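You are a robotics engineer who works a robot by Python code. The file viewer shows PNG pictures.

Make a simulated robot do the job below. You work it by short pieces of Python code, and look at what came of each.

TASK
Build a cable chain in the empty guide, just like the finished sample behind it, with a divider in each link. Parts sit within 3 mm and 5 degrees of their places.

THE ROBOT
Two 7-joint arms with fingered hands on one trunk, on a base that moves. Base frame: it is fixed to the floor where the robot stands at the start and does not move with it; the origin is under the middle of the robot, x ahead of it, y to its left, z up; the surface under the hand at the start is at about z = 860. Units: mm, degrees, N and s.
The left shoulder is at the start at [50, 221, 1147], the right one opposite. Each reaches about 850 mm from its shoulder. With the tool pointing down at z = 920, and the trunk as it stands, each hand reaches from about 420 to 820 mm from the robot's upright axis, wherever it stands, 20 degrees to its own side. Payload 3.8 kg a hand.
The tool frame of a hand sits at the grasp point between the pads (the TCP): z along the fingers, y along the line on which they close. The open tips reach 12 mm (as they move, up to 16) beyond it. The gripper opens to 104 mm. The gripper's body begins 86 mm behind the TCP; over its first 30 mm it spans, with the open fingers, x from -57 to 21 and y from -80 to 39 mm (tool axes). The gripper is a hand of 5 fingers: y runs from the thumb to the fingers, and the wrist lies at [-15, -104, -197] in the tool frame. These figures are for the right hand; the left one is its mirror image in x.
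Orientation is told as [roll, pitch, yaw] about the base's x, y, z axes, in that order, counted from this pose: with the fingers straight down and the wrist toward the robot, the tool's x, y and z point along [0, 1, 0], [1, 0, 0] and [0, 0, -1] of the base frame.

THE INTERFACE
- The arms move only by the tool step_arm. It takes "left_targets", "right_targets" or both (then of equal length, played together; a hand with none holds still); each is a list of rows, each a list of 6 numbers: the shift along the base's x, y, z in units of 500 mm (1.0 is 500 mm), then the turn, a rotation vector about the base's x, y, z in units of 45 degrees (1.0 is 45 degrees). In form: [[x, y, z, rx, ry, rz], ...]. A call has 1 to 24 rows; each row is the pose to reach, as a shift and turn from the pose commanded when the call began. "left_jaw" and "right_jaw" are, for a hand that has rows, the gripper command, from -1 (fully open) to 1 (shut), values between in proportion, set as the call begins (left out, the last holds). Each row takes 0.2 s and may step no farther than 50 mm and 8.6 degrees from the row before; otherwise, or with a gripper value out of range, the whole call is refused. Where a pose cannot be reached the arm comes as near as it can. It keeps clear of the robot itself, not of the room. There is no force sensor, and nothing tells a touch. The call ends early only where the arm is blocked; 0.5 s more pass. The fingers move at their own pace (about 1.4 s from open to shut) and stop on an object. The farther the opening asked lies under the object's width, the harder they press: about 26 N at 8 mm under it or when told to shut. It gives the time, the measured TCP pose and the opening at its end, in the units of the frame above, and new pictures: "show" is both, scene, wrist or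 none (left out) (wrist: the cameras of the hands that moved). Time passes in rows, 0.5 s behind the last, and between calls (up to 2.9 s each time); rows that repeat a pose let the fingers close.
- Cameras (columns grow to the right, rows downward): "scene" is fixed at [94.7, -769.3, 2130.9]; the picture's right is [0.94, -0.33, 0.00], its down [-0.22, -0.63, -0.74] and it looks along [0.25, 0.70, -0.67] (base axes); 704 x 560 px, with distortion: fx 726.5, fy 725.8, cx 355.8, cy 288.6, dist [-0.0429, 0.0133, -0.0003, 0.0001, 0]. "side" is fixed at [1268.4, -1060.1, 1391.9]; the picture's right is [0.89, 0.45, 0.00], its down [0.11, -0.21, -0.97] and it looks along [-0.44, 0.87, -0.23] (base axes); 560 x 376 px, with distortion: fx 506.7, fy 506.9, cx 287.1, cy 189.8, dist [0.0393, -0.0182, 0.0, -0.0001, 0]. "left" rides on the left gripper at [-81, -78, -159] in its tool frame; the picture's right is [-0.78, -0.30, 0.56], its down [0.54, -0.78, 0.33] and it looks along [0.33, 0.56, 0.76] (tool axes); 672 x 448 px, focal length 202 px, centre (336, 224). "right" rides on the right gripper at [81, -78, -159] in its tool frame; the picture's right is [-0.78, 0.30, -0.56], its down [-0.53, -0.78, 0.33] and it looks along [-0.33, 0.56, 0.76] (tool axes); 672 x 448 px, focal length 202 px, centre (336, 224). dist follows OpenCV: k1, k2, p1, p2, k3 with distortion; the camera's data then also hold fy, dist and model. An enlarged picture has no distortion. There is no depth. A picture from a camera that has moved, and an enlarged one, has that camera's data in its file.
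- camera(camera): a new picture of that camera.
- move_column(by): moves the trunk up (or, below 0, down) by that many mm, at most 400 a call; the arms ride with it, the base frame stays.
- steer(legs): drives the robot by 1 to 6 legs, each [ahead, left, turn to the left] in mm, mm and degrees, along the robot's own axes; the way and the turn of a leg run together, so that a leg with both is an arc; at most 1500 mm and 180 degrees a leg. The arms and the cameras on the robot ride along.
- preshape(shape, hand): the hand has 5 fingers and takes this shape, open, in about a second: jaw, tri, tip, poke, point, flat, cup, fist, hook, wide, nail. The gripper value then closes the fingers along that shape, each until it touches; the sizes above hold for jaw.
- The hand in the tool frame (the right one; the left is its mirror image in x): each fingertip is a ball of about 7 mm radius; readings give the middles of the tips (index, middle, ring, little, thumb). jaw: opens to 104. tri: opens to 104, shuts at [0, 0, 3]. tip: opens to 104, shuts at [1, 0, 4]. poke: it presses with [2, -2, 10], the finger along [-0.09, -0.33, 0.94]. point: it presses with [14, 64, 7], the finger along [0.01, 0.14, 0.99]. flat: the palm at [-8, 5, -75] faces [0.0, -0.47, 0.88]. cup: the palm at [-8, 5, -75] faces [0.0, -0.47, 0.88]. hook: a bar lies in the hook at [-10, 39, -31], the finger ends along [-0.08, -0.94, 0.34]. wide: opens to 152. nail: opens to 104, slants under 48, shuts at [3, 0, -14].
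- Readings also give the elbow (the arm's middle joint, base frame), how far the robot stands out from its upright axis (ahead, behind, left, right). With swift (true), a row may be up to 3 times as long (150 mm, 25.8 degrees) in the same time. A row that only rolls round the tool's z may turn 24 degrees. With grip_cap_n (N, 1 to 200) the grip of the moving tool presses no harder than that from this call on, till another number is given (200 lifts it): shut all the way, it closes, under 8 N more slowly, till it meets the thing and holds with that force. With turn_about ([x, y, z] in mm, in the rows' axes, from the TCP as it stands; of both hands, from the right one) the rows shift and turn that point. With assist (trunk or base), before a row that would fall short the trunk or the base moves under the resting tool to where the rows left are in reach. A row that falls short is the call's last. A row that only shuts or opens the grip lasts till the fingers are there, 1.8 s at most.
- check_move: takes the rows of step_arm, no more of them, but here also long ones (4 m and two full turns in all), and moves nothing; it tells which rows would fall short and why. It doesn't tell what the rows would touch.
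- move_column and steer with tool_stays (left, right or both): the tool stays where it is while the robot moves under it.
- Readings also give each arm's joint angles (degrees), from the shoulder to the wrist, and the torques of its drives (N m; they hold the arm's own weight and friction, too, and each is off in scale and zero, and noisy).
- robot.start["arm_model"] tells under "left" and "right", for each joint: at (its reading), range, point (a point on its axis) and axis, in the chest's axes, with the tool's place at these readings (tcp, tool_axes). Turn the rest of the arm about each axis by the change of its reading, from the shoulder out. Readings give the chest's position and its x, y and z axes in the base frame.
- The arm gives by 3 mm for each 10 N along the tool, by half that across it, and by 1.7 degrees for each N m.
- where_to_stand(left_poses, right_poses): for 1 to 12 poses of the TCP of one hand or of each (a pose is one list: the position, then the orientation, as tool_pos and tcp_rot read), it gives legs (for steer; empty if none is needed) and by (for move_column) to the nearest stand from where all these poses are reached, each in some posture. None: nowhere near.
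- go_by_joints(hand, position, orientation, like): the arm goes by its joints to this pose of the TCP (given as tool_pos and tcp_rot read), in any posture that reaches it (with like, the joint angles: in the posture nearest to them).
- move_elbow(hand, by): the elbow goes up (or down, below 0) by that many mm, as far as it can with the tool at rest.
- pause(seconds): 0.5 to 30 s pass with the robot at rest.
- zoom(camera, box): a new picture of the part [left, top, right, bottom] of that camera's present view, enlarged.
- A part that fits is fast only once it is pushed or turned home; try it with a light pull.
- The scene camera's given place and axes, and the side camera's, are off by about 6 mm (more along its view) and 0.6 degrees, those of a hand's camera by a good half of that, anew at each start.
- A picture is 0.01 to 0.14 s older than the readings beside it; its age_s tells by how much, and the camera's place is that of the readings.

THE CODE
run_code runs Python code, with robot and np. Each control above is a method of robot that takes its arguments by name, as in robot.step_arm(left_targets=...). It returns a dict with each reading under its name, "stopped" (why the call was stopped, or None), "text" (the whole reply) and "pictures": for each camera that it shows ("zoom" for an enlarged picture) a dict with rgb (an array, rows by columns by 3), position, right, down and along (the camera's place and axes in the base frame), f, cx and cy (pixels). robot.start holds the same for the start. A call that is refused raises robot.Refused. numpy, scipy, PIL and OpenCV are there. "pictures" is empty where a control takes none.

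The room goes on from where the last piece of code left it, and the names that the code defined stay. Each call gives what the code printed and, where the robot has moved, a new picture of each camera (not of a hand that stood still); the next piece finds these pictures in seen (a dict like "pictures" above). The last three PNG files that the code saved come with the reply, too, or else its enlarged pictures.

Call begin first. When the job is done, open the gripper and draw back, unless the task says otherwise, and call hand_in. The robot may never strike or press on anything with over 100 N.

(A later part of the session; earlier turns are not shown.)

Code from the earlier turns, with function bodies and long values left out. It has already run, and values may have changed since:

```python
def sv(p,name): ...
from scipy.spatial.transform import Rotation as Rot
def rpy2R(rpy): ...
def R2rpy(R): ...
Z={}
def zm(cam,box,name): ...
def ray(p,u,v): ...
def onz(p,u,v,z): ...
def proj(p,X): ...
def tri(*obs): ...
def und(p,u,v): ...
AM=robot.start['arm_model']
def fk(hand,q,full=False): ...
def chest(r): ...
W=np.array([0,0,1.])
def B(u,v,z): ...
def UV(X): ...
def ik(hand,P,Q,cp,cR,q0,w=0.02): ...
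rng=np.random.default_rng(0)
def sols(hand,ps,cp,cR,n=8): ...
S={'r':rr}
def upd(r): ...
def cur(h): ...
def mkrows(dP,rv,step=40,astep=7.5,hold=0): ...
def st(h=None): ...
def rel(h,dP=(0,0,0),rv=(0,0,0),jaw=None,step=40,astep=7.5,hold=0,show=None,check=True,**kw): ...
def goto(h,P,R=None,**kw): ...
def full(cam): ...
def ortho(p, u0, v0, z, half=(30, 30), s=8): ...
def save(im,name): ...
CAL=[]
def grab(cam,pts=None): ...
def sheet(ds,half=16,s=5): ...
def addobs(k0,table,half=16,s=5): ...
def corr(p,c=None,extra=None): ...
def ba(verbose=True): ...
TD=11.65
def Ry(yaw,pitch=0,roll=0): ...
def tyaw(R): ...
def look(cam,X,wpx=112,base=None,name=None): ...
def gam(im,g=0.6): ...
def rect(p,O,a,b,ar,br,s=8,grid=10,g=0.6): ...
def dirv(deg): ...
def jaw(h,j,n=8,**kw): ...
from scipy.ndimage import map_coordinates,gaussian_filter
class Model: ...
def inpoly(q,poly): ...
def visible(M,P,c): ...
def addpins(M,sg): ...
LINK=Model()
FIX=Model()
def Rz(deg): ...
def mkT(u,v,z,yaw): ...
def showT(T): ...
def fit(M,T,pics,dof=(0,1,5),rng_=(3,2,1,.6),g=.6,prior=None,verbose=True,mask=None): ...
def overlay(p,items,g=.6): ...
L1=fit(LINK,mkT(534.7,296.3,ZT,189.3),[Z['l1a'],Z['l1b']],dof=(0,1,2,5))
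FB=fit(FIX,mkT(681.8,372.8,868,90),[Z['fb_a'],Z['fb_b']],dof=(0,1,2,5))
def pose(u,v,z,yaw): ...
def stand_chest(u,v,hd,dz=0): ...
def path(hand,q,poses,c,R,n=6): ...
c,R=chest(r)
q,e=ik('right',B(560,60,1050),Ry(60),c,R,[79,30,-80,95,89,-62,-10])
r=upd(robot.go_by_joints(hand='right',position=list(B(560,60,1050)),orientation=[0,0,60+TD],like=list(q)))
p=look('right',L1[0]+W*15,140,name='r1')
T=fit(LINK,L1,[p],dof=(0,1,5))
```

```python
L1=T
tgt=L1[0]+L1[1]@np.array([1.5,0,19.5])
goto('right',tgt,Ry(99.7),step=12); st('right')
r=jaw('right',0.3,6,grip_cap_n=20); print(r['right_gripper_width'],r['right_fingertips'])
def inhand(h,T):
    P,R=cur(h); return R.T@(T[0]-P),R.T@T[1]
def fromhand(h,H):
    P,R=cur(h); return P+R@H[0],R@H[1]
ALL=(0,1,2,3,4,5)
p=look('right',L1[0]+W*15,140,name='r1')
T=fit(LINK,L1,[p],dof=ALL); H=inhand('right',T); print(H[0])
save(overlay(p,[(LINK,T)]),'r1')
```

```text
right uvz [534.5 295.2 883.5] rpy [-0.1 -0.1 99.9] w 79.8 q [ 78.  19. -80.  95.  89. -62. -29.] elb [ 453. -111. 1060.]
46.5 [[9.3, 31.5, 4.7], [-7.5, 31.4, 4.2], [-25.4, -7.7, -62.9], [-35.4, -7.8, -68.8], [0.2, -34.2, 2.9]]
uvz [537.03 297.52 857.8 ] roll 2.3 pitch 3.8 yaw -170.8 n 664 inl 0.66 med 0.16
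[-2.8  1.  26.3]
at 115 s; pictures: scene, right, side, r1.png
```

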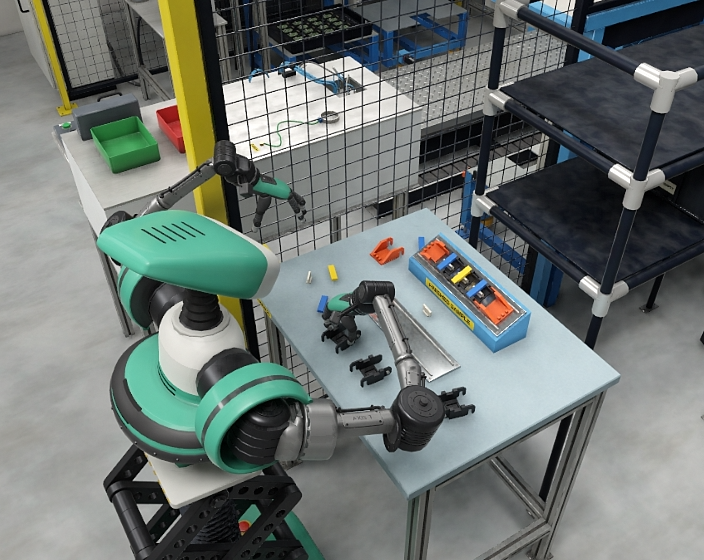

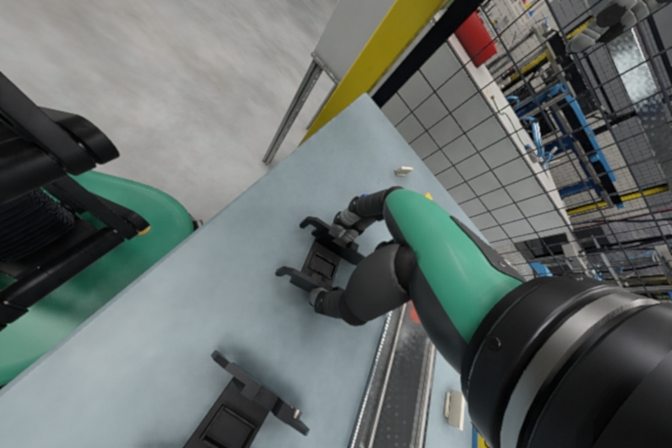

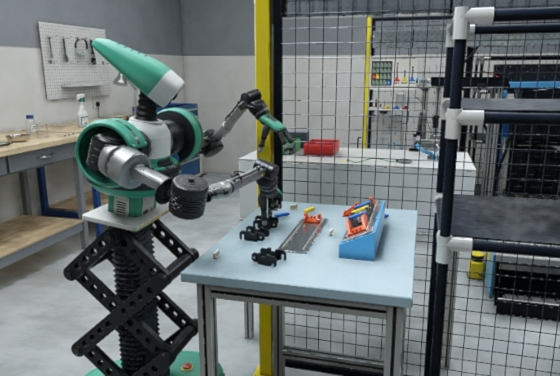

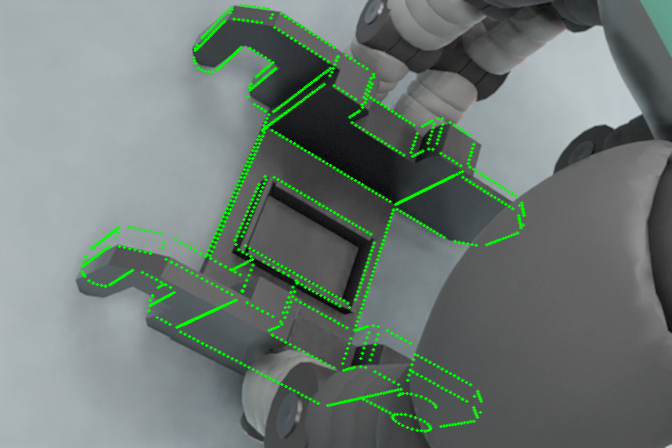

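```python
def score(M,T,pics,g=.6,mask=None):
    t,R=T; tot=0;n=0
    for p in pics:
        im=gam(p['rgb'],g).astype(float); im=[gaussian_filter(im[...,c],1.2) for c in range(3)]
        c=R.T@(np.array(p['position'])-t); vis=visible(M,M.P,c)
        if mask is not None: vis&=mask(M.P)
        X=M.P[vis]@R.T+t; q=proj(p,X); e=proj(p,X+.1*M.D[vis]@R.T)-q; e/=np.linalg.norm(e,axis=1)[:,None]+1e-9; nr=np.stack([-e[:,1],e[:,0]],1)
        G=0
        for ch in im:
            f=lambda Q: map_coordinates(ch,[Q[:,1]-.5,Q[:,0]-.5],order=1,mode='nearest')
            G=G+((f(q+nr)-f(q-nr))/2)**2
        tot+=np.minimum(np.sqrt(G/3),4).sum(); n+=len(q)
    return tot/max(n,1)
def mfit(M,T,pics,dof=(0,1,2,3,4,5),n=10,sd=(2,2,2,5,5,3),c=(0,0,15),**k):
    best=[]
    for i in range(n):
        d=np.zeros(6)
        if i: d[list(dof)]=(rng.normal(size=6)*np.array(sd))[list(dof)]
        dR=Rot.from_rotvec(Rz(0)@np.radians(d[3:])).as_matrix(); C=T[0]+T[1]@np.array(c)
        T0=(C+Rz(0)@d[:3]-dR@T[1]@np.array(c),dR@T[1])
        try: T1=fit(M,T0,pics,dof=dof,rng_=(4,3,2,1,.6),verbose=False,**k)
        except Exception as e: continue
        best.append((score(M,T1,pics,**k),T1))
    best.sort(key=lambda a:-a[0]); print('scores',[round(b[0],2) for b in best])
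    return fit(M,best[0][1],pics,dof=dof,rng_=(1,.6),**k)
T=mfit(LINK,L1,[p],n=12)
save(np.hstack([overlay(p,[(LINK,T)]),gam(p['rgb'])]),'r1'); st('right')
```

```text
scores [np.float64(2.6), np.float64(2.6), np.float64(2.59), np.float64(2.59), np.float64(2.59), np.float64(2.05), np.float64(2.01), np.float64(2.01), np.float64(1.99), np.float64(1.78), np.float64(1.38), np.float64(1.22)]
uvz [535.58 294.53 862.24] roll -0.1 pitch 1.0 yaw -169.5 n 858 inl 0.93 med 0.09
right uvz [534.4 296.  884.1] rpy [-0.1 -0.1 99.8] w 46.5 q [ 78.  19. -80.  95.  89. -62. -29.] elb [ 453. -111. 1060.]
at 115 s; pictures: r1.png
```

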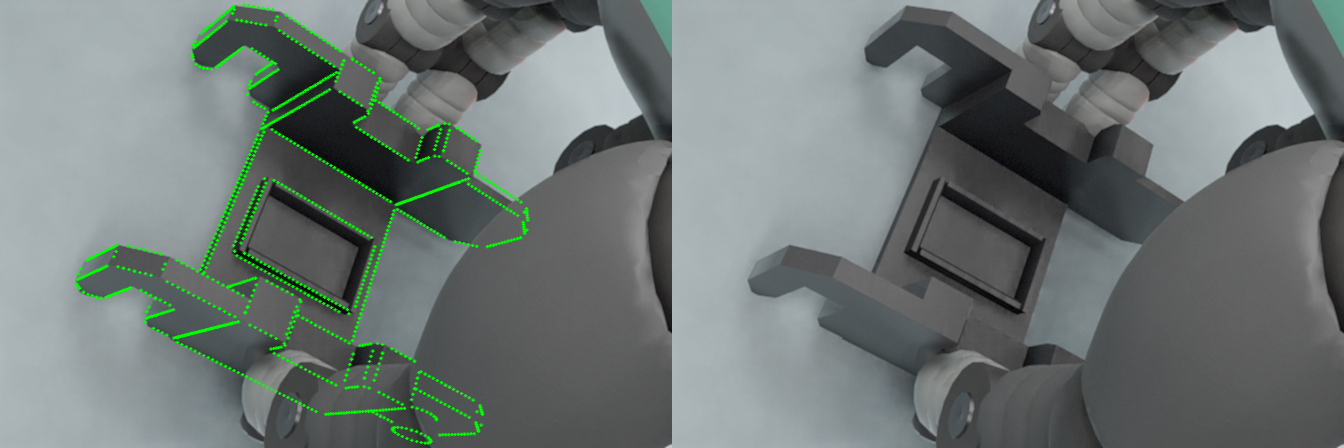

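```python
H=inhand('right',T); print(H[0])
rel('right',[0,0,70],step=15)
def held(h,M,H,c=(0,0,15),w=140,n=4,name='h',dof=ALL,**k):
    T0=fromhand(h,H); p=look(h,T0[0]+T0[1]@np.array(c),w); Z[name]=p
    T=mfit(M,T0,[p],n=n,sd=(1.5,1.5,1.5,3,3,2),c=c,dof=dof,**k); H2=inhand(h,T)
    print('in hand',np.round(H2[0],2),'change',np.round(H2[0]-H[0],2),np.degrees(Rot.from_matrix(H2[1]@H[1].T).as_rotvec()).round(1))
    return T,H2,p
T,H,p=held('right',LINK,H)
def toolfor(H,T):
    R=T[1]@H[1].T; return T[0]-R@H[0],R
G1=mkT(681.8,313,868,90)
P,R=toolfor(H,G1)
goto('right',P+W*70,R,step=25,astep=6); goto('right',P+W*40,R,step=15); st('right')
T,H,p=held('right',LINK,H)
p2=look('right',B(682,345,895),150)
F=mfit(FIX,FB,[p2],dof=(0,1,2,5),n=3,sd=(1,1,1,1,1,1))
save(np.hstack([overlay(p,[(LINK,T)]),overlay(p2,[(FIX,F)])]),'r1')
```

```text
[-0.9 -1.7 21.9]
scores [np.float64(2.5), np.float64(2.5), np.float64(2.5), np.float64(2.5)]
uvz [535.77 294.99 931.83] roll 0.0 pitch 1.6 yaw -169.4 n 822 inl 0.91 med 0.09
in hand [-1.7 -1.1 23. ] change [-0.8  0.6  1.1] [ 0.2 -0.5 -0. ]
right uvz [683.1 309.4 930.1] rpy [ 1.3 -0.4 -0.4] w 46.3 q [ 91.   1. -86.  76.  46. -83.  78.] elb [ 473.  -19. 1115.]
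scores [np.float64(2.45), np.float64(2.45), np.float64(2.45), np.float64(2.45)]
uvz [683.13 308.26 906.65] roll -0.2 pitch 0.3 yaw 90.3 n 812 inl 0.90 med 0.10
in hand [-1.7 -0.1 23.4] change [0.  1.  0.4] [ 0.1 -0.2  0.1]
scores [np.float64(3.3), np.float64(3.3), np.float64(3.3)]
uvz [681.63 371.41 867.  ] roll 0.0 pitch 0.0 yaw 90.0 n 594 inl 0.90 med 0.07
at 121 s; pictures: scene, right, side, r1.png
```

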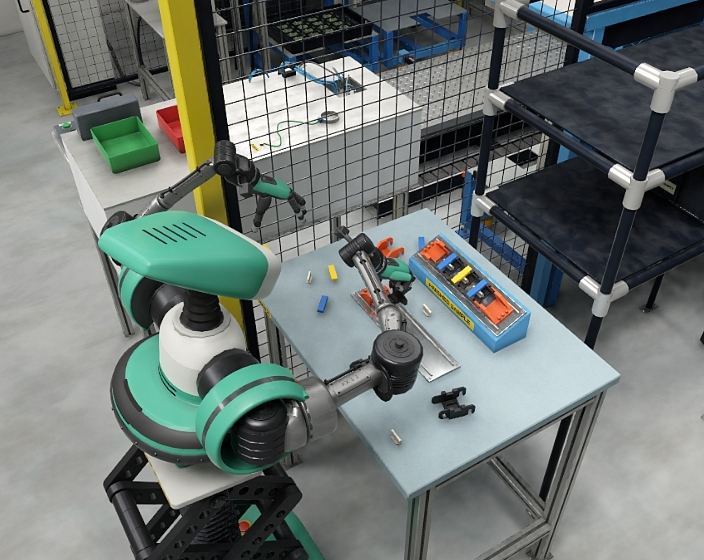

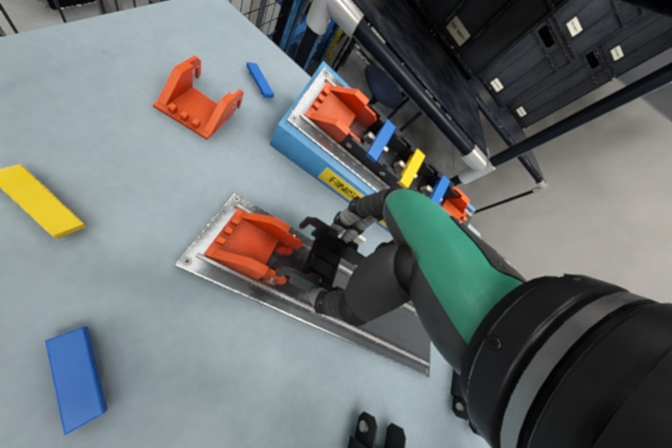

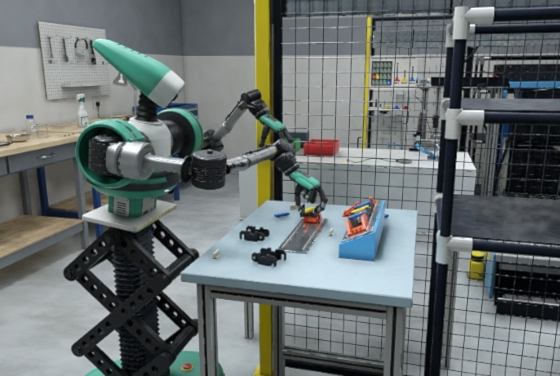

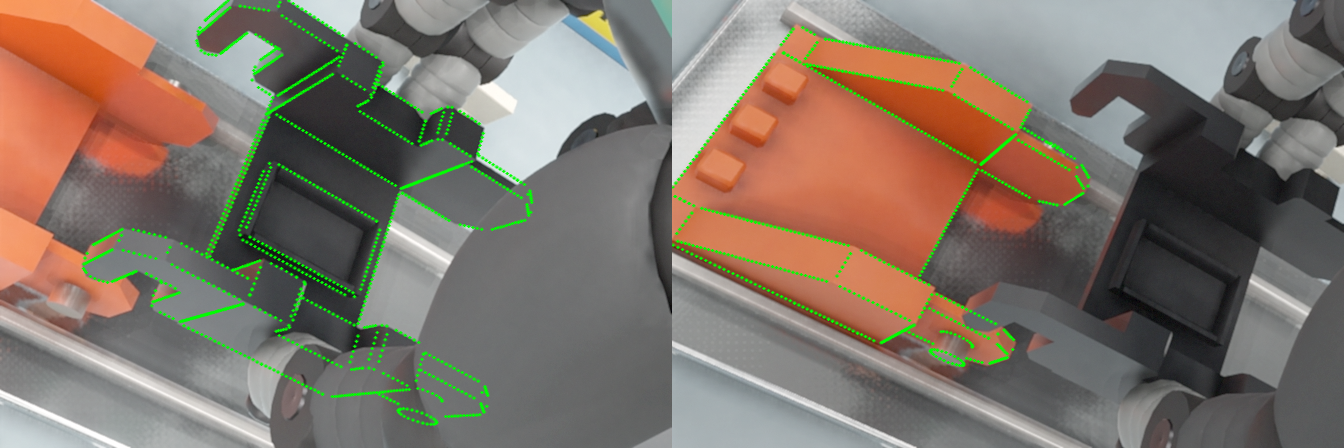

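```python
def toolofcam(h,p):
    # tool pose that belongs to this picture's camera pose
    A=np.array([p['right'],p['down'],p['along']]).T
    R=A@CAMR[h].T; return np.array(p['position'])-R@CAMT[h],R
CAMT={};CAMR={}
for h in ('left','right'):
    ds=[d for d in CAL if d['cam']==h]; ts=[];Rs=[]
    for d in ds:
        q=corr(d['full']); A=np.array([q['right'],q['down'],q['along']]).T
        ts.append(d['R'].T@(q['position']-d['P'])); Rs.append(d['R'].T@A)
    CAMT[h]=np.mean(ts,0); CAMR[h]=Rot.from_matrix(Rs).mean().as_matrix(); print(CAMT[h],np.std(ts,0))
def Hof(h,p,T):
    P,R=toolofcam(h,p); return R.T@(T[0]-P),R.T@T[1]
def Tof(h,p,H):
    P,R=toolofcam(h,p); return P+R@H[0],R@H[1]
def measure(h,M,H,Mref,Tref,off,c=(0,0,15),cref=(-20,0,15),w=140,wref=140,n=3,dof=ALL,dofref=(0,1,2,5),mask=None,maskref=None):
    b=full(h); T0=Tof(h,corr(b),H); p=look(h,T0[0]+T0[1]@np.array(c),w,base=b); T0=Tof(h,p,H)
    T=mfit(M,T0,[p],n=n,sd=(1,1,1,2,2,1.5),c=c,dof=dof,mask=mask); H2=Hof(h,p,T)
    p2=look(h,Tref[0]+Tref[1]@np.array(cref),wref,base=b)
    F=mfit(Mref,Tref,[p2],dof=dofref,n=n,sd=(1,1,1,1,1,1),mask=maskref)
    # bring both to the same camera reading
    T=Tof(h,p2,H2)
    G=(F[0]+F[1]@np.array(off,float),F[1])
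    d=UV(G[0]-T[0]); rv=Rot.from_matrix(G[1]@T[1].T).as_rotvec()
    print('H',H2[0].round(2),'slip',(H2[0]-H[0]).round(2),np.degrees(Rot.from_matrix(H2[1]@H[1].T).as_rotvec()).round(1),'| to go uvz',np.array2string(d,precision=2),'rot',np.degrees(UV(rv)).round(1))
    save(np.hstack([overlay(p,[(M,Tof(h,p,H2))]),overlay(p2,[(Mref,F)])]),'m')
    return dict(T=T,H=H2,F=F,G=G,d=d,rv=rv,p=p,p2=p2,tool=toolofcam(h,p2))
def apply(h,m,above,step=10,rot=True,**k):
    rv=m['rv'] if rot else np.zeros(3); dR=Rot.from_rotvec(rv).as_matrix()
    P=m['tool'][0]; newP=m['G'][0]+W*above+dR@(P-m['T'][0])
    return rel(h,newP-P,rv,step=step,**k)
m=measure('right',LINK,H,FIX,FB,(-60,0,0))
apply('right',m,33)
m=measure('right',LINK,m['H'],FIX,FB,(-60,0,0))
```

```text
[ -81.5  -76.9 -155.4] [0.8 1.1 1. ]
[  79.8  -74.4 -157.7] [0.8 0.9 0.4]
scores [np.float64(2.45), np.float64(2.45), np.float64(2.45)]
uvz [683.11 308.27 906.67] roll -0.2 pitch 0.3 yaw 90.2 n 817 inl 0.91 med 0.10
scores [np.float64(3.35), np.float64(3.35), np.float64(3.35)]
uvz [681.64 371.42 866.96] roll 0.0 pitch 0.0 yaw 90.0 n 624 inl 0.91 med 0.06
H [-1.2  0.3 22.5] slip [ 0.6  0.4 -0.9] [ 0.  -0.  -0.1] | to go uvz [ -1.46   3.16 -39.72] rot [ 0.3  0.2 -0.2]
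scores [np.float64(2.43), np.float64(2.43), np.float64(2.43)]
uvz [682.23 312.8  901.06] roll -0.0 pitch 0.4 yaw 90.1 n 805 inl 0.92 med 0.10
scores [np.float64(3.26), np.float64(3.26), np.float64(3.26)]
uvz [681.56 372.48 866.93] roll 0.0 pitch 0.0 yaw 89.9 n 616 inl 0.91 med 0.08
H [-1.2  0.3 22.5] slip [-0. -0.  0.] [ 0. -0.  0.] | to go uvz [ -0.74  -0.33 -34.13] rot [ 0.4  0.  -0.2]
at 122 s; pictures: scene, right, side, m.png
```

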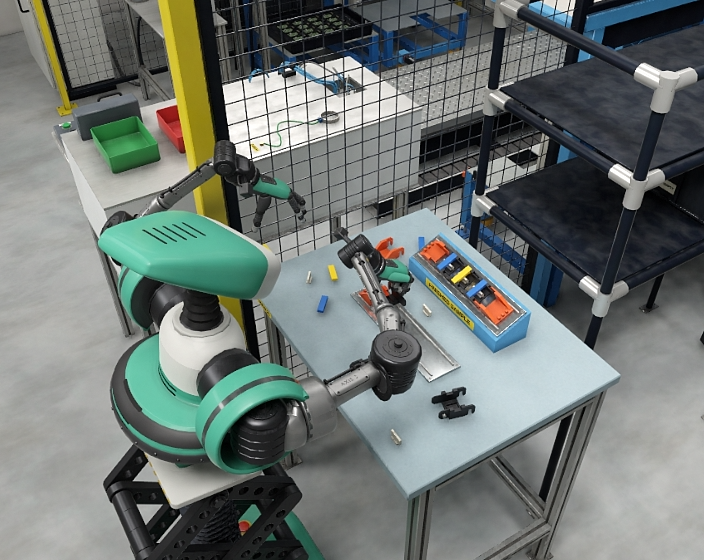

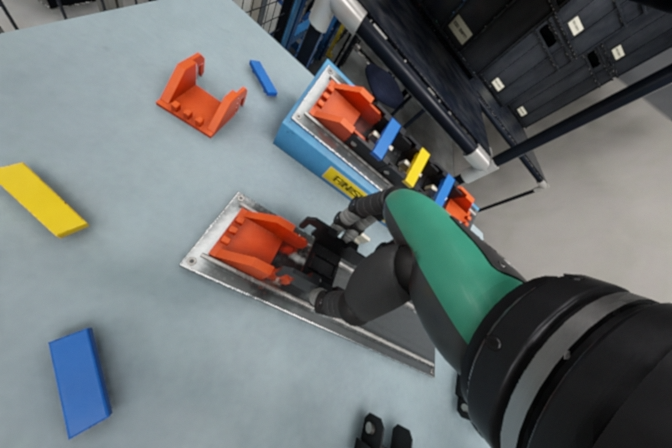

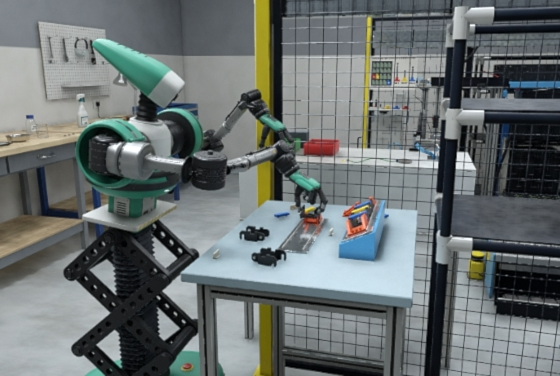

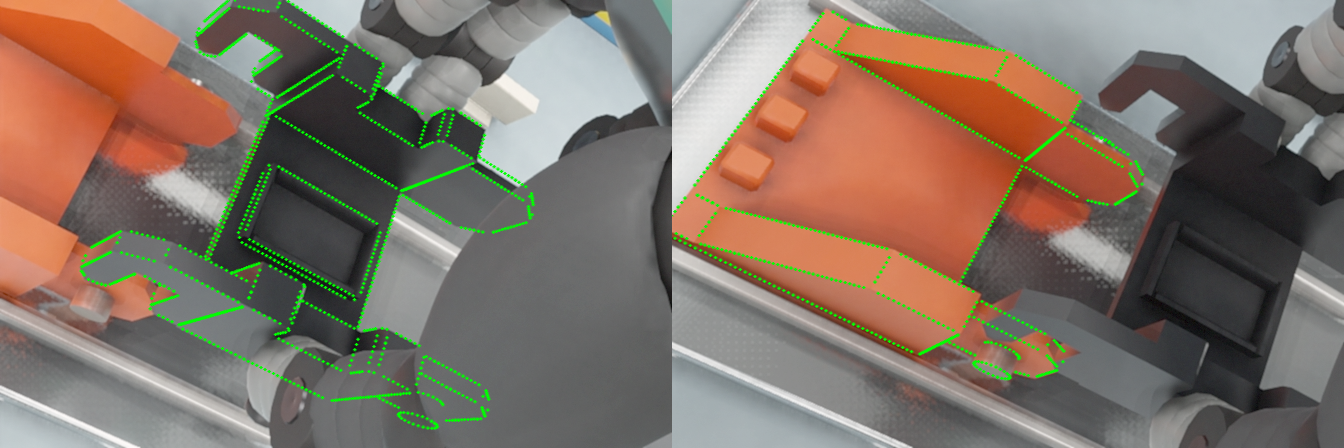

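```python
import builtins
def mfit(M,T,pics,dof=(0,1,2,3,4,5),n=10,sd=(2,2,2,5,5,3),c=(0,0,15),**k):
    best=[]
    for i in range(n):
        d=np.zeros(6)
        if i: d[list(dof)]=(rng.normal(size=6)*np.array(sd))[list(dof)]
        dR=Rot.from_rotvec(Rz(0)@np.radians(d[3:])).as_matrix(); C=T[0]+T[1]@np.array(c)
        T0=(C+Rz(0)@d[:3]-dR@T[1]@np.array(c),dR@T[1])
        try: T1=fit(M,T0,pics,dof=dof,rng_=(3,2,1,.6),verbose=False,**k)
        except Exception as e: continue
        best.append((score(M,T1,pics,**k),T1))
    best.sort(key=lambda a:-a[0]); print('[%.2f x%d/%d]'%(best[0][0],sum(b[0]>best[0][0]-.03 for b in best),n),end=' ')
    return fit(M,best[0][1],pics,dof=dof,rng_=(1,.6),**k)
for ab in (27,19,9):
    apply('right',m,ab,step=4)
    m=measure('right',LINK,m['H'],FIX,FB,(-60,0,0))
    if abs(-m['d'][2]-ab)>2.5 or np.abs(m['d'][:2]).max()>1.3: break
```

```text
[2.46 x3/3] uvz [681.88 313.2  893.85] roll 0.2 pitch -0.4 yaw 89.7 n 816 inl 0.92 med 0.10
[3.14 x3/3] uvz [682.3  372.99 867.72] roll 0.0 pitch 0.0 yaw 90.1 n 592 inl 0.93 med 0.08
H [-1.1  0.2 22.4] slip [ 0.  -0.  -0.1] [0. 0. 0.] | to go uvz [  0.54  -0.22 -26.12] rot [-0.4 -0.2  0.4]
[2.46 x3/3] uvz [683.38 313.21 888.46] roll -0.3 pitch -0.2 yaw 90.1 n 818 inl 0.88 med 0.09
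[3.11 x3/3] uvz [682.6  373.1  868.79] roll 0.0 pitch 0.0 yaw 90.0 n 591 inl 0.91 med 0.07
H [-1.1  0.1 22.4] slip [ 0.1 -0.1 -0. ] [ 0.1 -0.   0. ] | to go uvz [ -0.78  -0.12 -19.68] rot [-0.2  0.3 -0.1]
[2.31 x3/3] uvz [682.71 313.57 875.46] roll -0.2 pitch 0.4 yaw 90.2 n 757 inl 0.91 med 0.09
[2.95 x3/3] uvz [682.84 373.81 866.88] roll 0.0 pitch 0.0 yaw 90.1 n 551 inl 0.90 med 0.06
H [-1.2  0.2 22.5] slip [-0.1  0.1  0.1] [-0.1 -0.  -0.1] | to go uvz [ 0.28  0.24 -8.58] rot [ 0.4  0.2 -0. ]
at 124 s; pictures: scene, right, side, m.png
```

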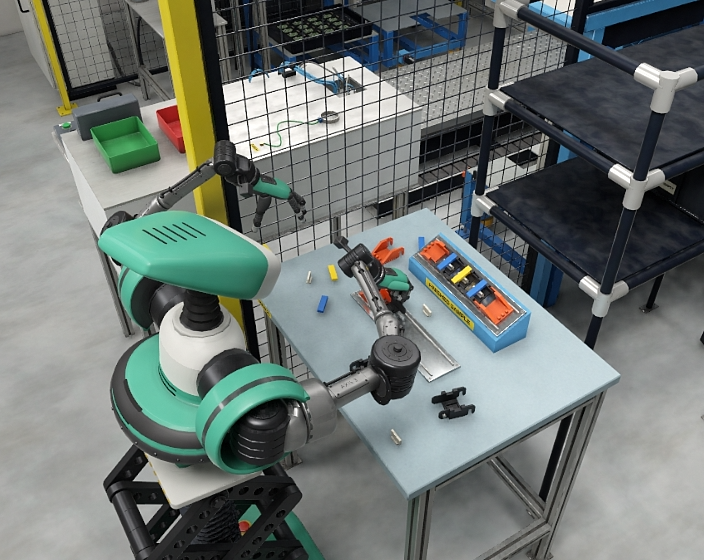

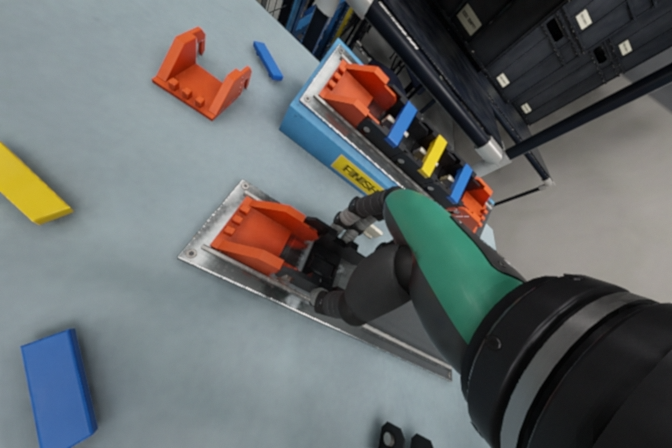

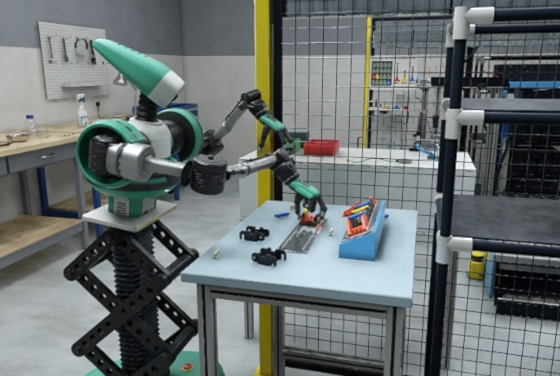

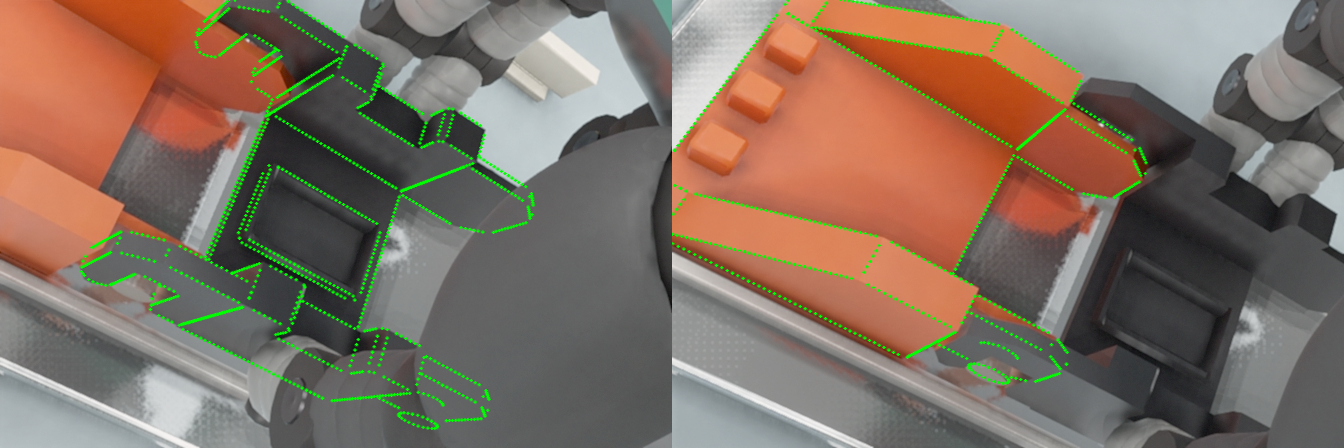

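```python
for ab in (3,-0.5):
    apply('right',m,ab,step=3,rot=False)
    m=measure('right',LINK,m['H'],FIX,FB,(-60,0,0)); print(S['r']['right_joint torques'])
    if abs(-m['d'][2]-ab)>2.5 or np.abs(m['d'][:2]).max()>1.3: break
```

```text
[2.25 x2/3] uvz [682.08 312.56 869.9 ] roll 0.3 pitch -0.4 yaw 90.1 n 729 inl 0.90 med 0.09
[3.05 x3/3] uvz [681.55 372.19 867.6 ] roll 0.0 pitch 0.0 yaw 90.1 n 564 inl 0.87 med 0.06
H [-1.1  0.3 22.6] slip [0.1 0.1 0.1] [0.2 0.7 0.1] | to go uvz [-0.42 -0.37 -2.29] rot [-0.4 -0.3  0. ]
[16.01, -3.4, 7.99, 0.24, -0.88, 0.22, 0.12]
[2.19 x1/3] uvz [682.82 311.8  868.41] roll 0.0 pitch -0.2 yaw 90.1 n 735 inl 0.89 med 0.10
[3.05 x3/3] uvz [682.65 371.44 868.47] roll 0.0 pitch 0.0 yaw 90.1 n 563 inl 0.85 med 0.06
H [-1.4  0.5 22.7] slip [-0.3  0.2  0.1] [-0.1 -0.1 -0.1] | to go uvz [-0.06 -0.36  0.07] rot [-0.2 -0.   0. ]
[15.26, -4.68, 7.7, 1.16, -0.66, 0.4, 0.21]
at 126 s; pictures: scene, right, side, m.png
```

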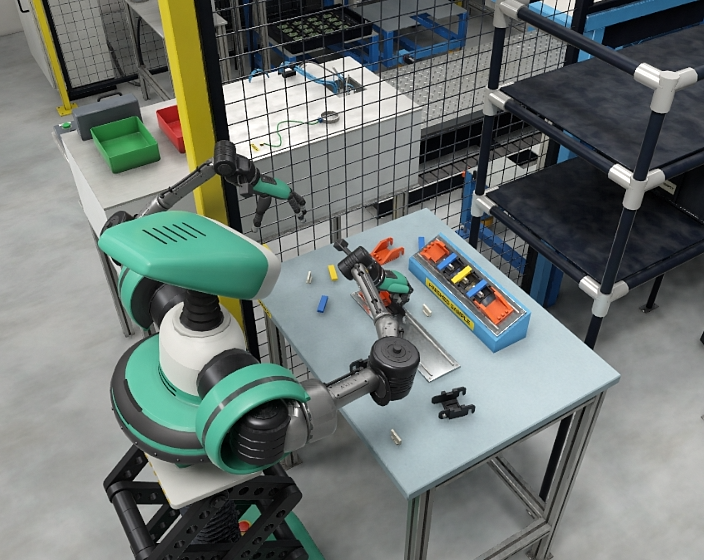

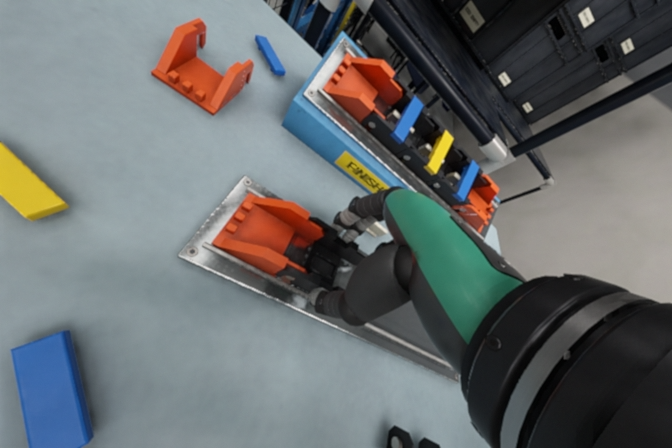

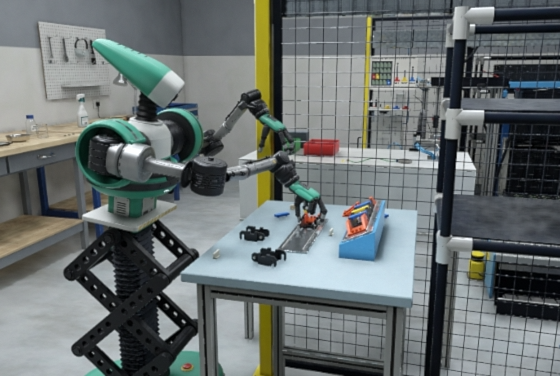

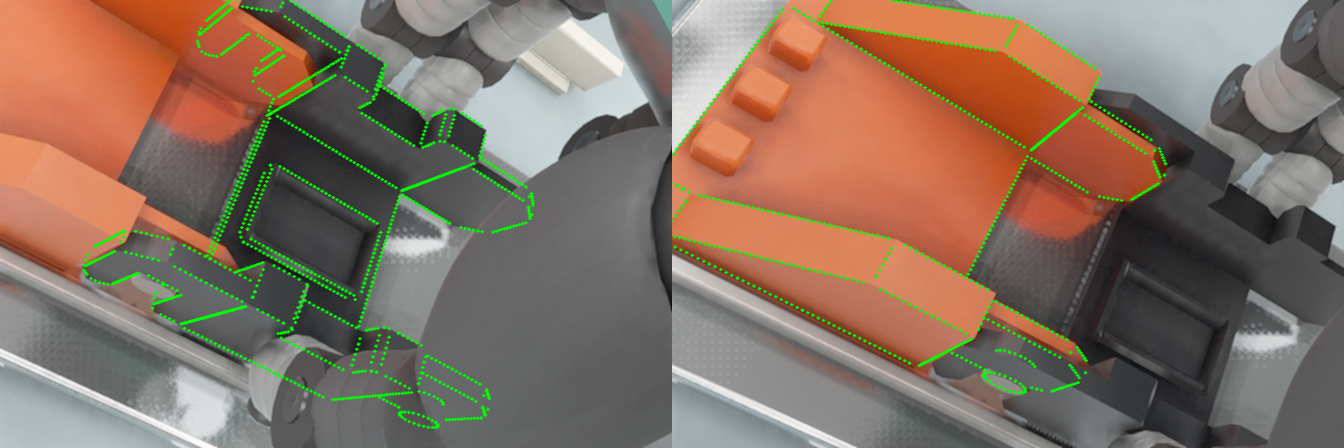

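```python
def tq(h): return np.array(S['r'][h+'_joint torques'])
rel('right',[0,0,-3],step=1.5,hold=2); m=measure('right',LINK,m['H'],FIX,FB,(-60,0,0)); print(tq('right'))
rel('right',[0,0,6.5],step=1.5,hold=2); m=measure('right',LINK,m['H'],FIX,FB,(-60,0,0)); print(tq('right'))
```

```text
[2.20 x3/3] uvz [682.57 311.7  868.44] roll -0.0 pitch -0.2 yaw 90.1 n 737 inl 0.88 med 0.10
[3.08 x2/3] uvz [682.72 371.33 868.53] roll 0.0 pitch 0.0 yaw 90.1 n 561 inl 0.89 med 0.05
H [-1.5  0.5 22.3] slip [-0.1 -0.  -0.4] [ 0.  -0.1  0. ] | to go uvz [ 0.24 -0.37  0.1 ] rot [-0.2  0.   0. ]
[13.7 -3.4  7.1  0.9 -0.2  0.4  0.2]
[2.22 x3/3] uvz [681.5  313.55 869.44] roll 0.4 pitch 0.7 yaw 90.1 n 726 inl 0.88 med 0.09
[3.05 x3/3] uvz [682.13 373.35 866.49] roll 0.0 pitch 0.0 yaw 90.2 n 561 inl 0.88 med 0.06
H [-1.7  0.4 22.7] slip [-0.2 -0.1  0.3] [ 0.3 -0.8  0. ] | to go uvz [ 0.79 -0.19 -2.95] rot [ 0.7 -0.4  0.1]
[16.7 -3.7  8.7  0.8 -0.8  0.5  0.1]
at 129 s; pictures: scene, right, side, m.png
```

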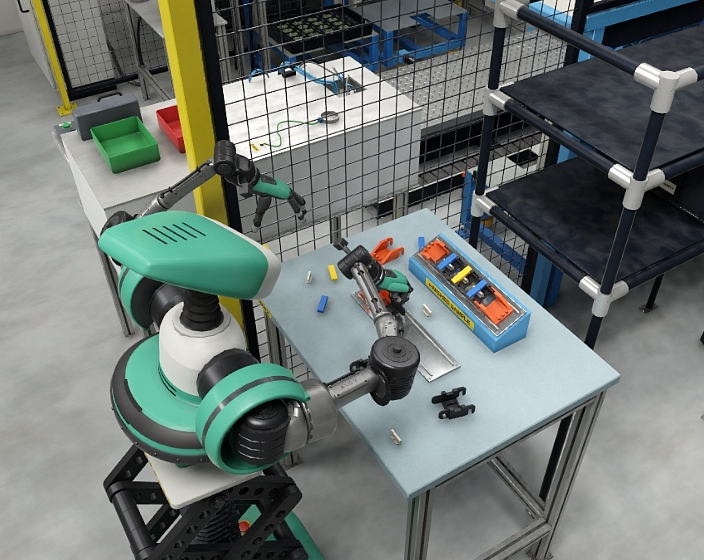

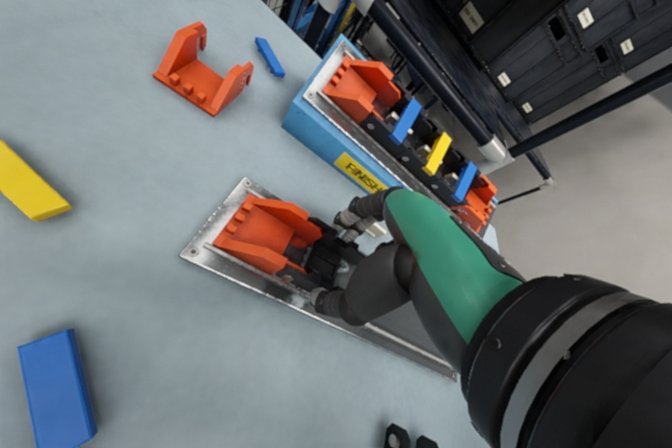

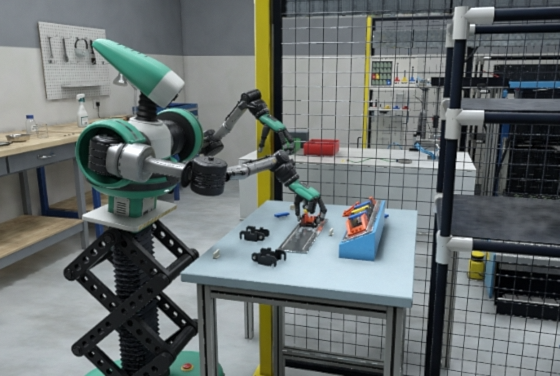

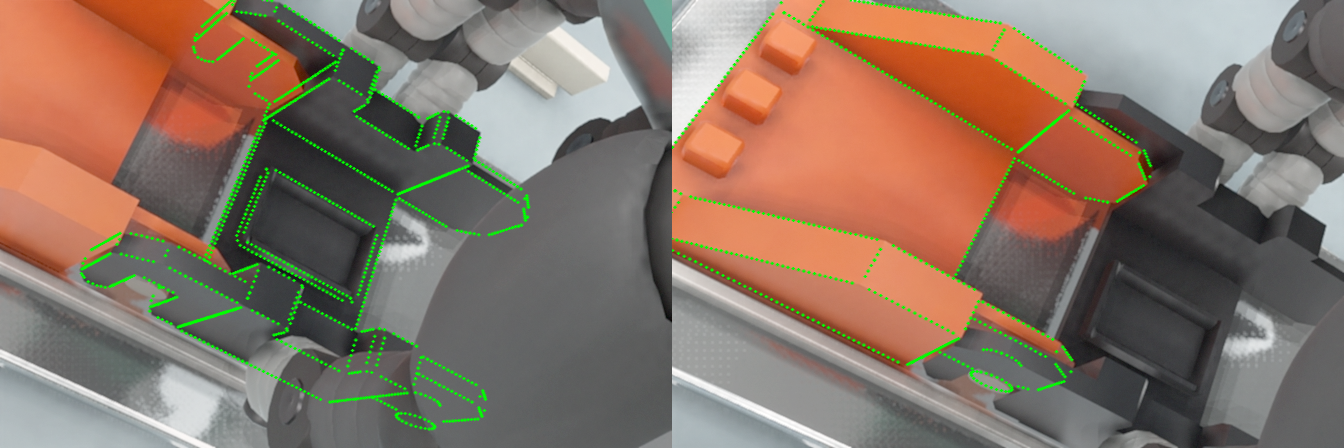

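```python
apply('right',m,0,step=2,rot=False)
rel('right',[0,0,-7],step=1.5,hold=3); m=measure('right',LINK,m['H'],FIX,FB,(-60,0,0)); print(tq('right'))
rel('right',[0,0,9],step=1.5,hold=2); m=measure('right',LINK,m['H'],FIX,FB,(-60,0,0)); print(tq('right'))
```

```text
[2.22 x3/3] uvz [681.6  313.28 866.73] roll 0.1 pitch -0.1 yaw 90.1 n 724 inl 0.91 med 0.10
[2.95 x3/3] uvz [681.98 372.9  866.71] roll 0.0 pitch 0.0 yaw 90.1 n 546 inl 0.87 med 0.06
H [-1.6  0.4 21.8] slip [ 0.2 -0.  -0.8] [-0.1  0.6 -0.1] | to go uvz [ 0.52 -0.38 -0.02] rot [-0.1 -0.1  0. ]
[10.8 -2.4  4.8  0.2  0.3  0.2  0. ]
[2.22 x2/3] uvz [682.42 313.57 869.74] roll 0.3 pitch 0.4 yaw 90.1 n 728 inl 0.88 med 0.09
[2.95 x3/3] uvz [682.44 373.33 867.42] roll 0.0 pitch 0.0 yaw 90.1 n 547 inl 0.89 med 0.04
H [-1.6  0.3 22.6] slip [-0.1 -0.1  0.8] [ 0.1 -0.4  0. ] | to go uvz [ 0.1  -0.23 -2.32] rot [ 0.4 -0.3  0. ]
[17.1 -4.2  8.7  0.9 -0.7  0.4  0.1]
at 133 s; pictures: scene, side, m.png
```

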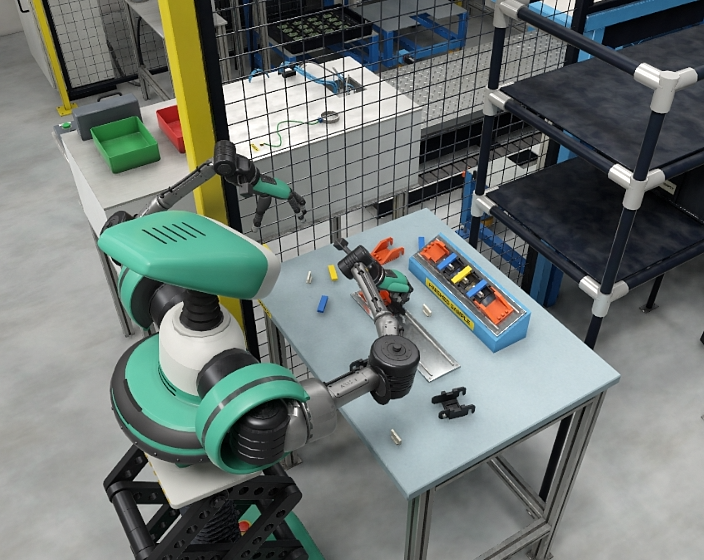

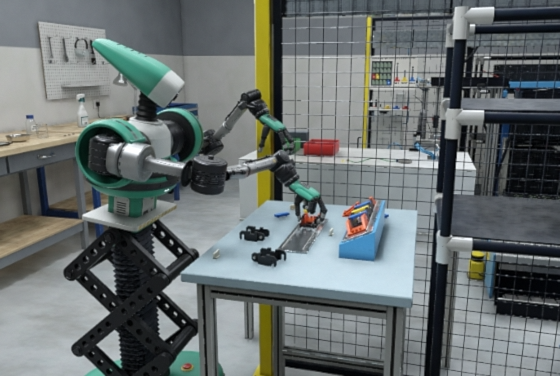

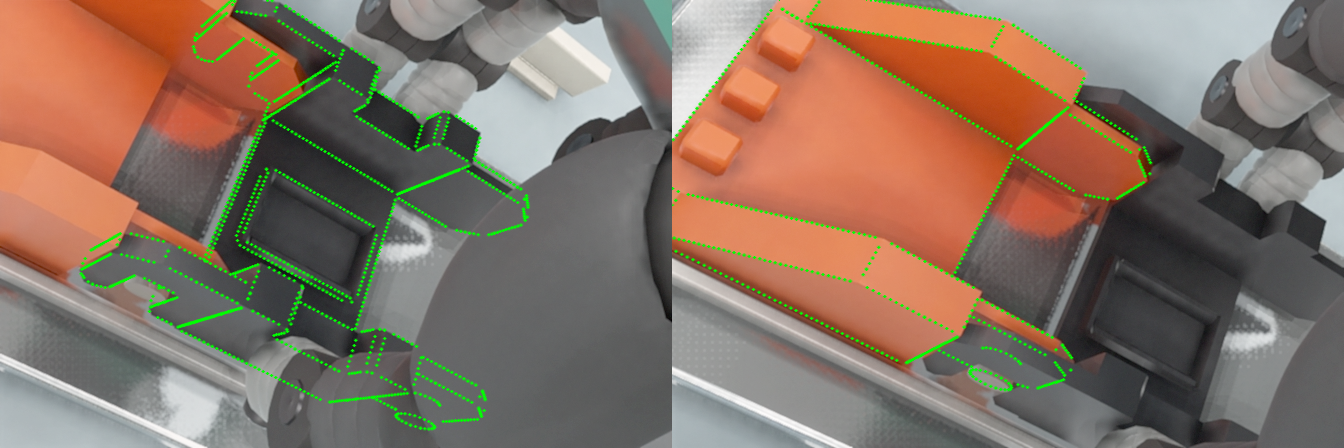

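```python
apply('right',m,-0.5,step=2,rot=False)
jaw('right',-0.45,5)
rel('right',[0,0,60],step=15)
p=look('right',B(682,330,880),170)
K1=mfit(LINK,G1,[p],n=3,sd=(1,1,1,1,1,1)); F=mfit(FIX,FB,[p],dof=(0,1,2,5),n=2,sd=(1,1,1,1,1,1))
save(overlay(p,[(LINK,K1),(FIX,F)]),'a')
goto('right',B(535,165,960),Ry(95),jaw=-0.55); st('right')
p=look('right',B(535,165,875),130)
L2=mfit(LINK,mkT(535,165,862,182),[p],dof=(0,1,5),n=25,sd=(5,5,0,0,0,6))
save(overlay(p,[(LINK,L2)]),'b')
```

```text
[2.61 x3/3] uvz [681.83 313.83 867.28] roll 0.0 pitch -0.3 yaw 90.2 n 878 inl 0.84 med 0.09
[3.38 x2/2] uvz [681.69 373.4  867.42] roll 0.0 pitch 0.0 yaw 90.2 n 588 inl 0.89 med 0.09
right uvz [534.4 166.2 960.5] rpy [-0.1  0.  95.2] w 80.6 q [ 84.  43. -73. 112. 100. -67. -29.] elb [ 408. -226. 1105.]
[3.22 x5/25] uvz [537.27 166.6  862.  ] roll 0.0 pitch 0.0 yaw 176.9 n 1000 inl 0.82 med 0.11
at 140 s; pictures: scene, right, side, a.png, b.png
```

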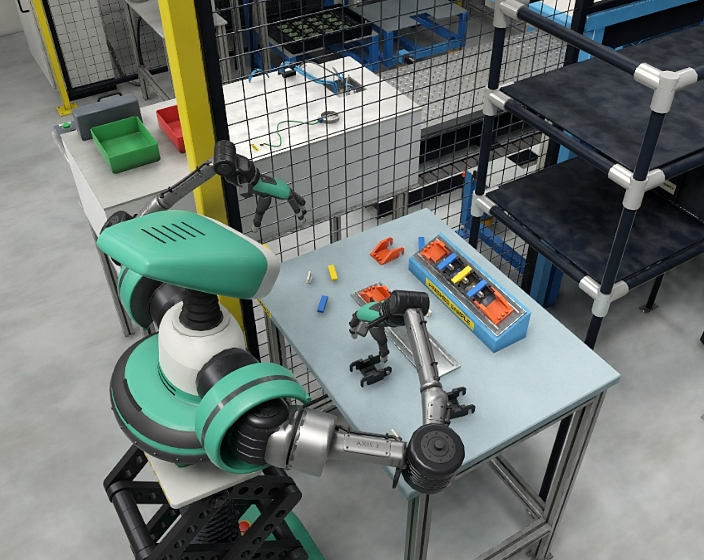

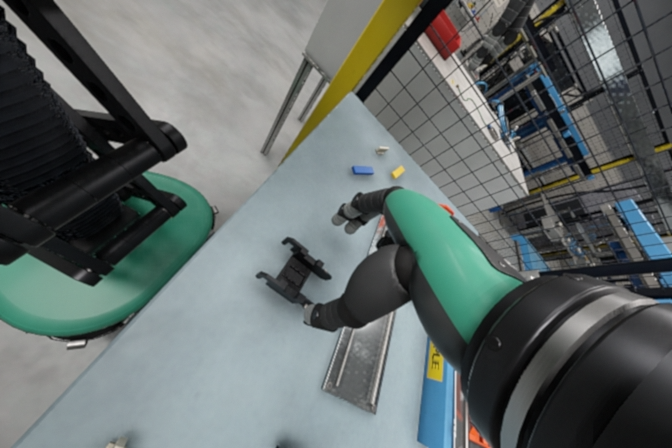

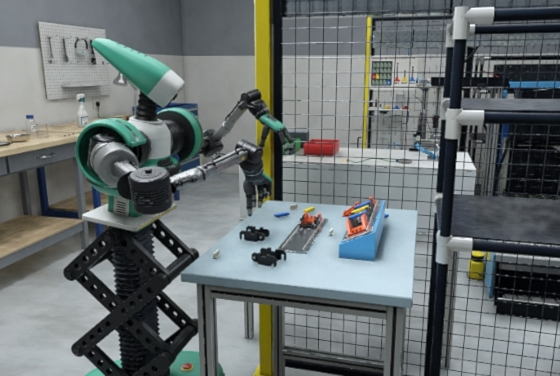

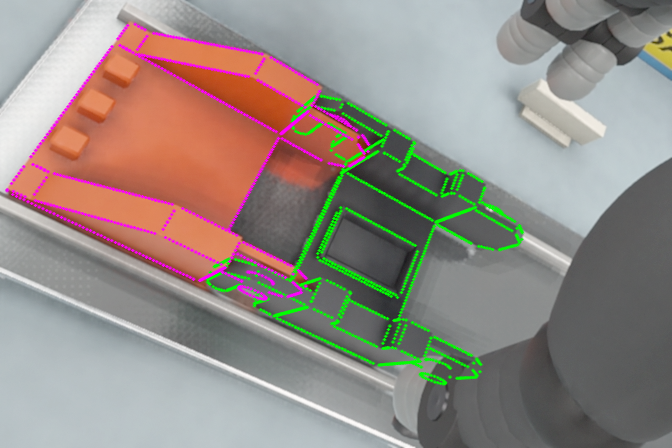

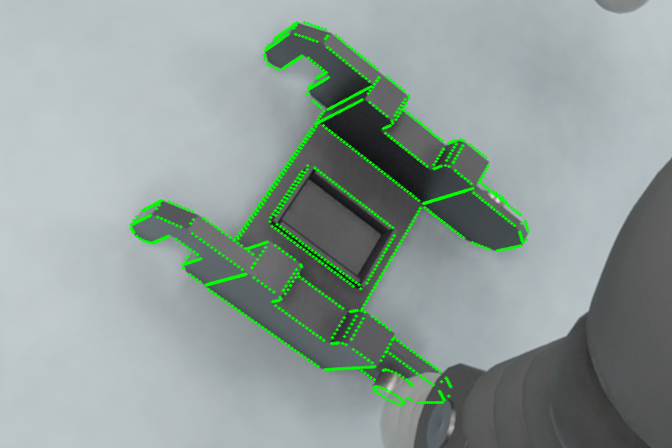

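```python
def approach(h,M,T,local,Rloc,above,c=(0,0,15),w=140,dof=(0,1,2,5),step=12,n=3,mask=None):
    # Rloc: tool axes in the part's frame
    b=full(h); p=look(h,T[0]+T[1]@np.array(c),w,base=b)
    T=mfit(M,T,[p],dof=dof,n=n,sd=(1.5,1.5,1,0,0,1.5),c=c,mask=mask); P,R=toolofcam(h,p)
    tgt=T[0]+T[1]@np.array(local,float); Rt=T[1]@Rloc
    print('   tool off (part frame)',(T[1].T@(P-tgt)).round(1))
    save(overlay(p,[(M,T)]),'ap')
    if above is not None: rel(h,tgt+W*above-P,Rot.from_matrix(Rt@R.T).as_rotvec(),step=step)
    return T
def Rl(yaw): return rpy2R([0,0,yaw])
T=approach('right',LINK,L2,(1,0,21),Rl(-90),35)
T=approach('right',LINK,T,(1,0,21),Rl(-90),0,step=8)
T=approach('right',LINK,T,(1,0,21),Rl(-90),None)
r=jaw('right',0.3,6,grip_cap_n=20); print(r['right_gripper_width'],r['right_fingertips'])
def grasped(h,M,T,c=(0,0,15),w=140,n=10,mask=None,sd=(2,2,1,3,3,3),dof=ALL):
    p=look(h,T[0]+T[1]@np.array(c),w); T=mfit(M,T,[p],n=n,c=c,sd=sd,mask=mask,dof=dof); H=Hof(h,p,T); print('H',H[0].round(1)); save(overlay(p,[(M,T)]),'ap'); return H
H=grasped('right',LINK,T)
rel('right',[0,0,70],step=15)
H=grasped('right',LINK,fromhand('right',H),n=4)
```

```text
[3.23 x3/3] uvz [537.51 166.9  861.01] roll 0.0 pitch 0.0 yaw 176.9 n 1004 inl 0.88 med 0.08
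   tool off (part frame) [ 2.   1.7 77.7]
[3.07 x3/3] uvz [537.76 166.72 861.35] roll 0.0 pitch 0.0 yaw 176.9 n 998 inl 0.92 med 0.07
   tool off (part frame) [ 1.2  0.8 35.5]
[2.70 x3/3] uvz [538.37 166.15 861.47] roll 0.0 pitch 0.0 yaw 176.9 n 872 inl 0.92 med 0.09
   tool off (part frame) [-0.9  0.5 -0.5]
46.8 [[8.0, 31.9, 3.0], [-9.3, 32.7, 4.7], [-25.1, -6.2, -65.3], [-36.8, -6.4, -69.9], [0.0, -32.9, 2.9]]
[2.55 x9/10] uvz [538.76 166.54 861.9 ] roll -0.3 pitch 0.1 yaw 176.5 n 827 inl 0.93 med 0.08
H [-0.5  0.9 19.9]
[2.58 x3/4] uvz [538.8  168.41 931.  ] roll -0.3 pitch 0.4 yaw 176.8 n 845 inl 0.92 med 0.09
H [-0.6  1.1 20.1]
at 146 s; pictures: scene, right, side, ap.png
```

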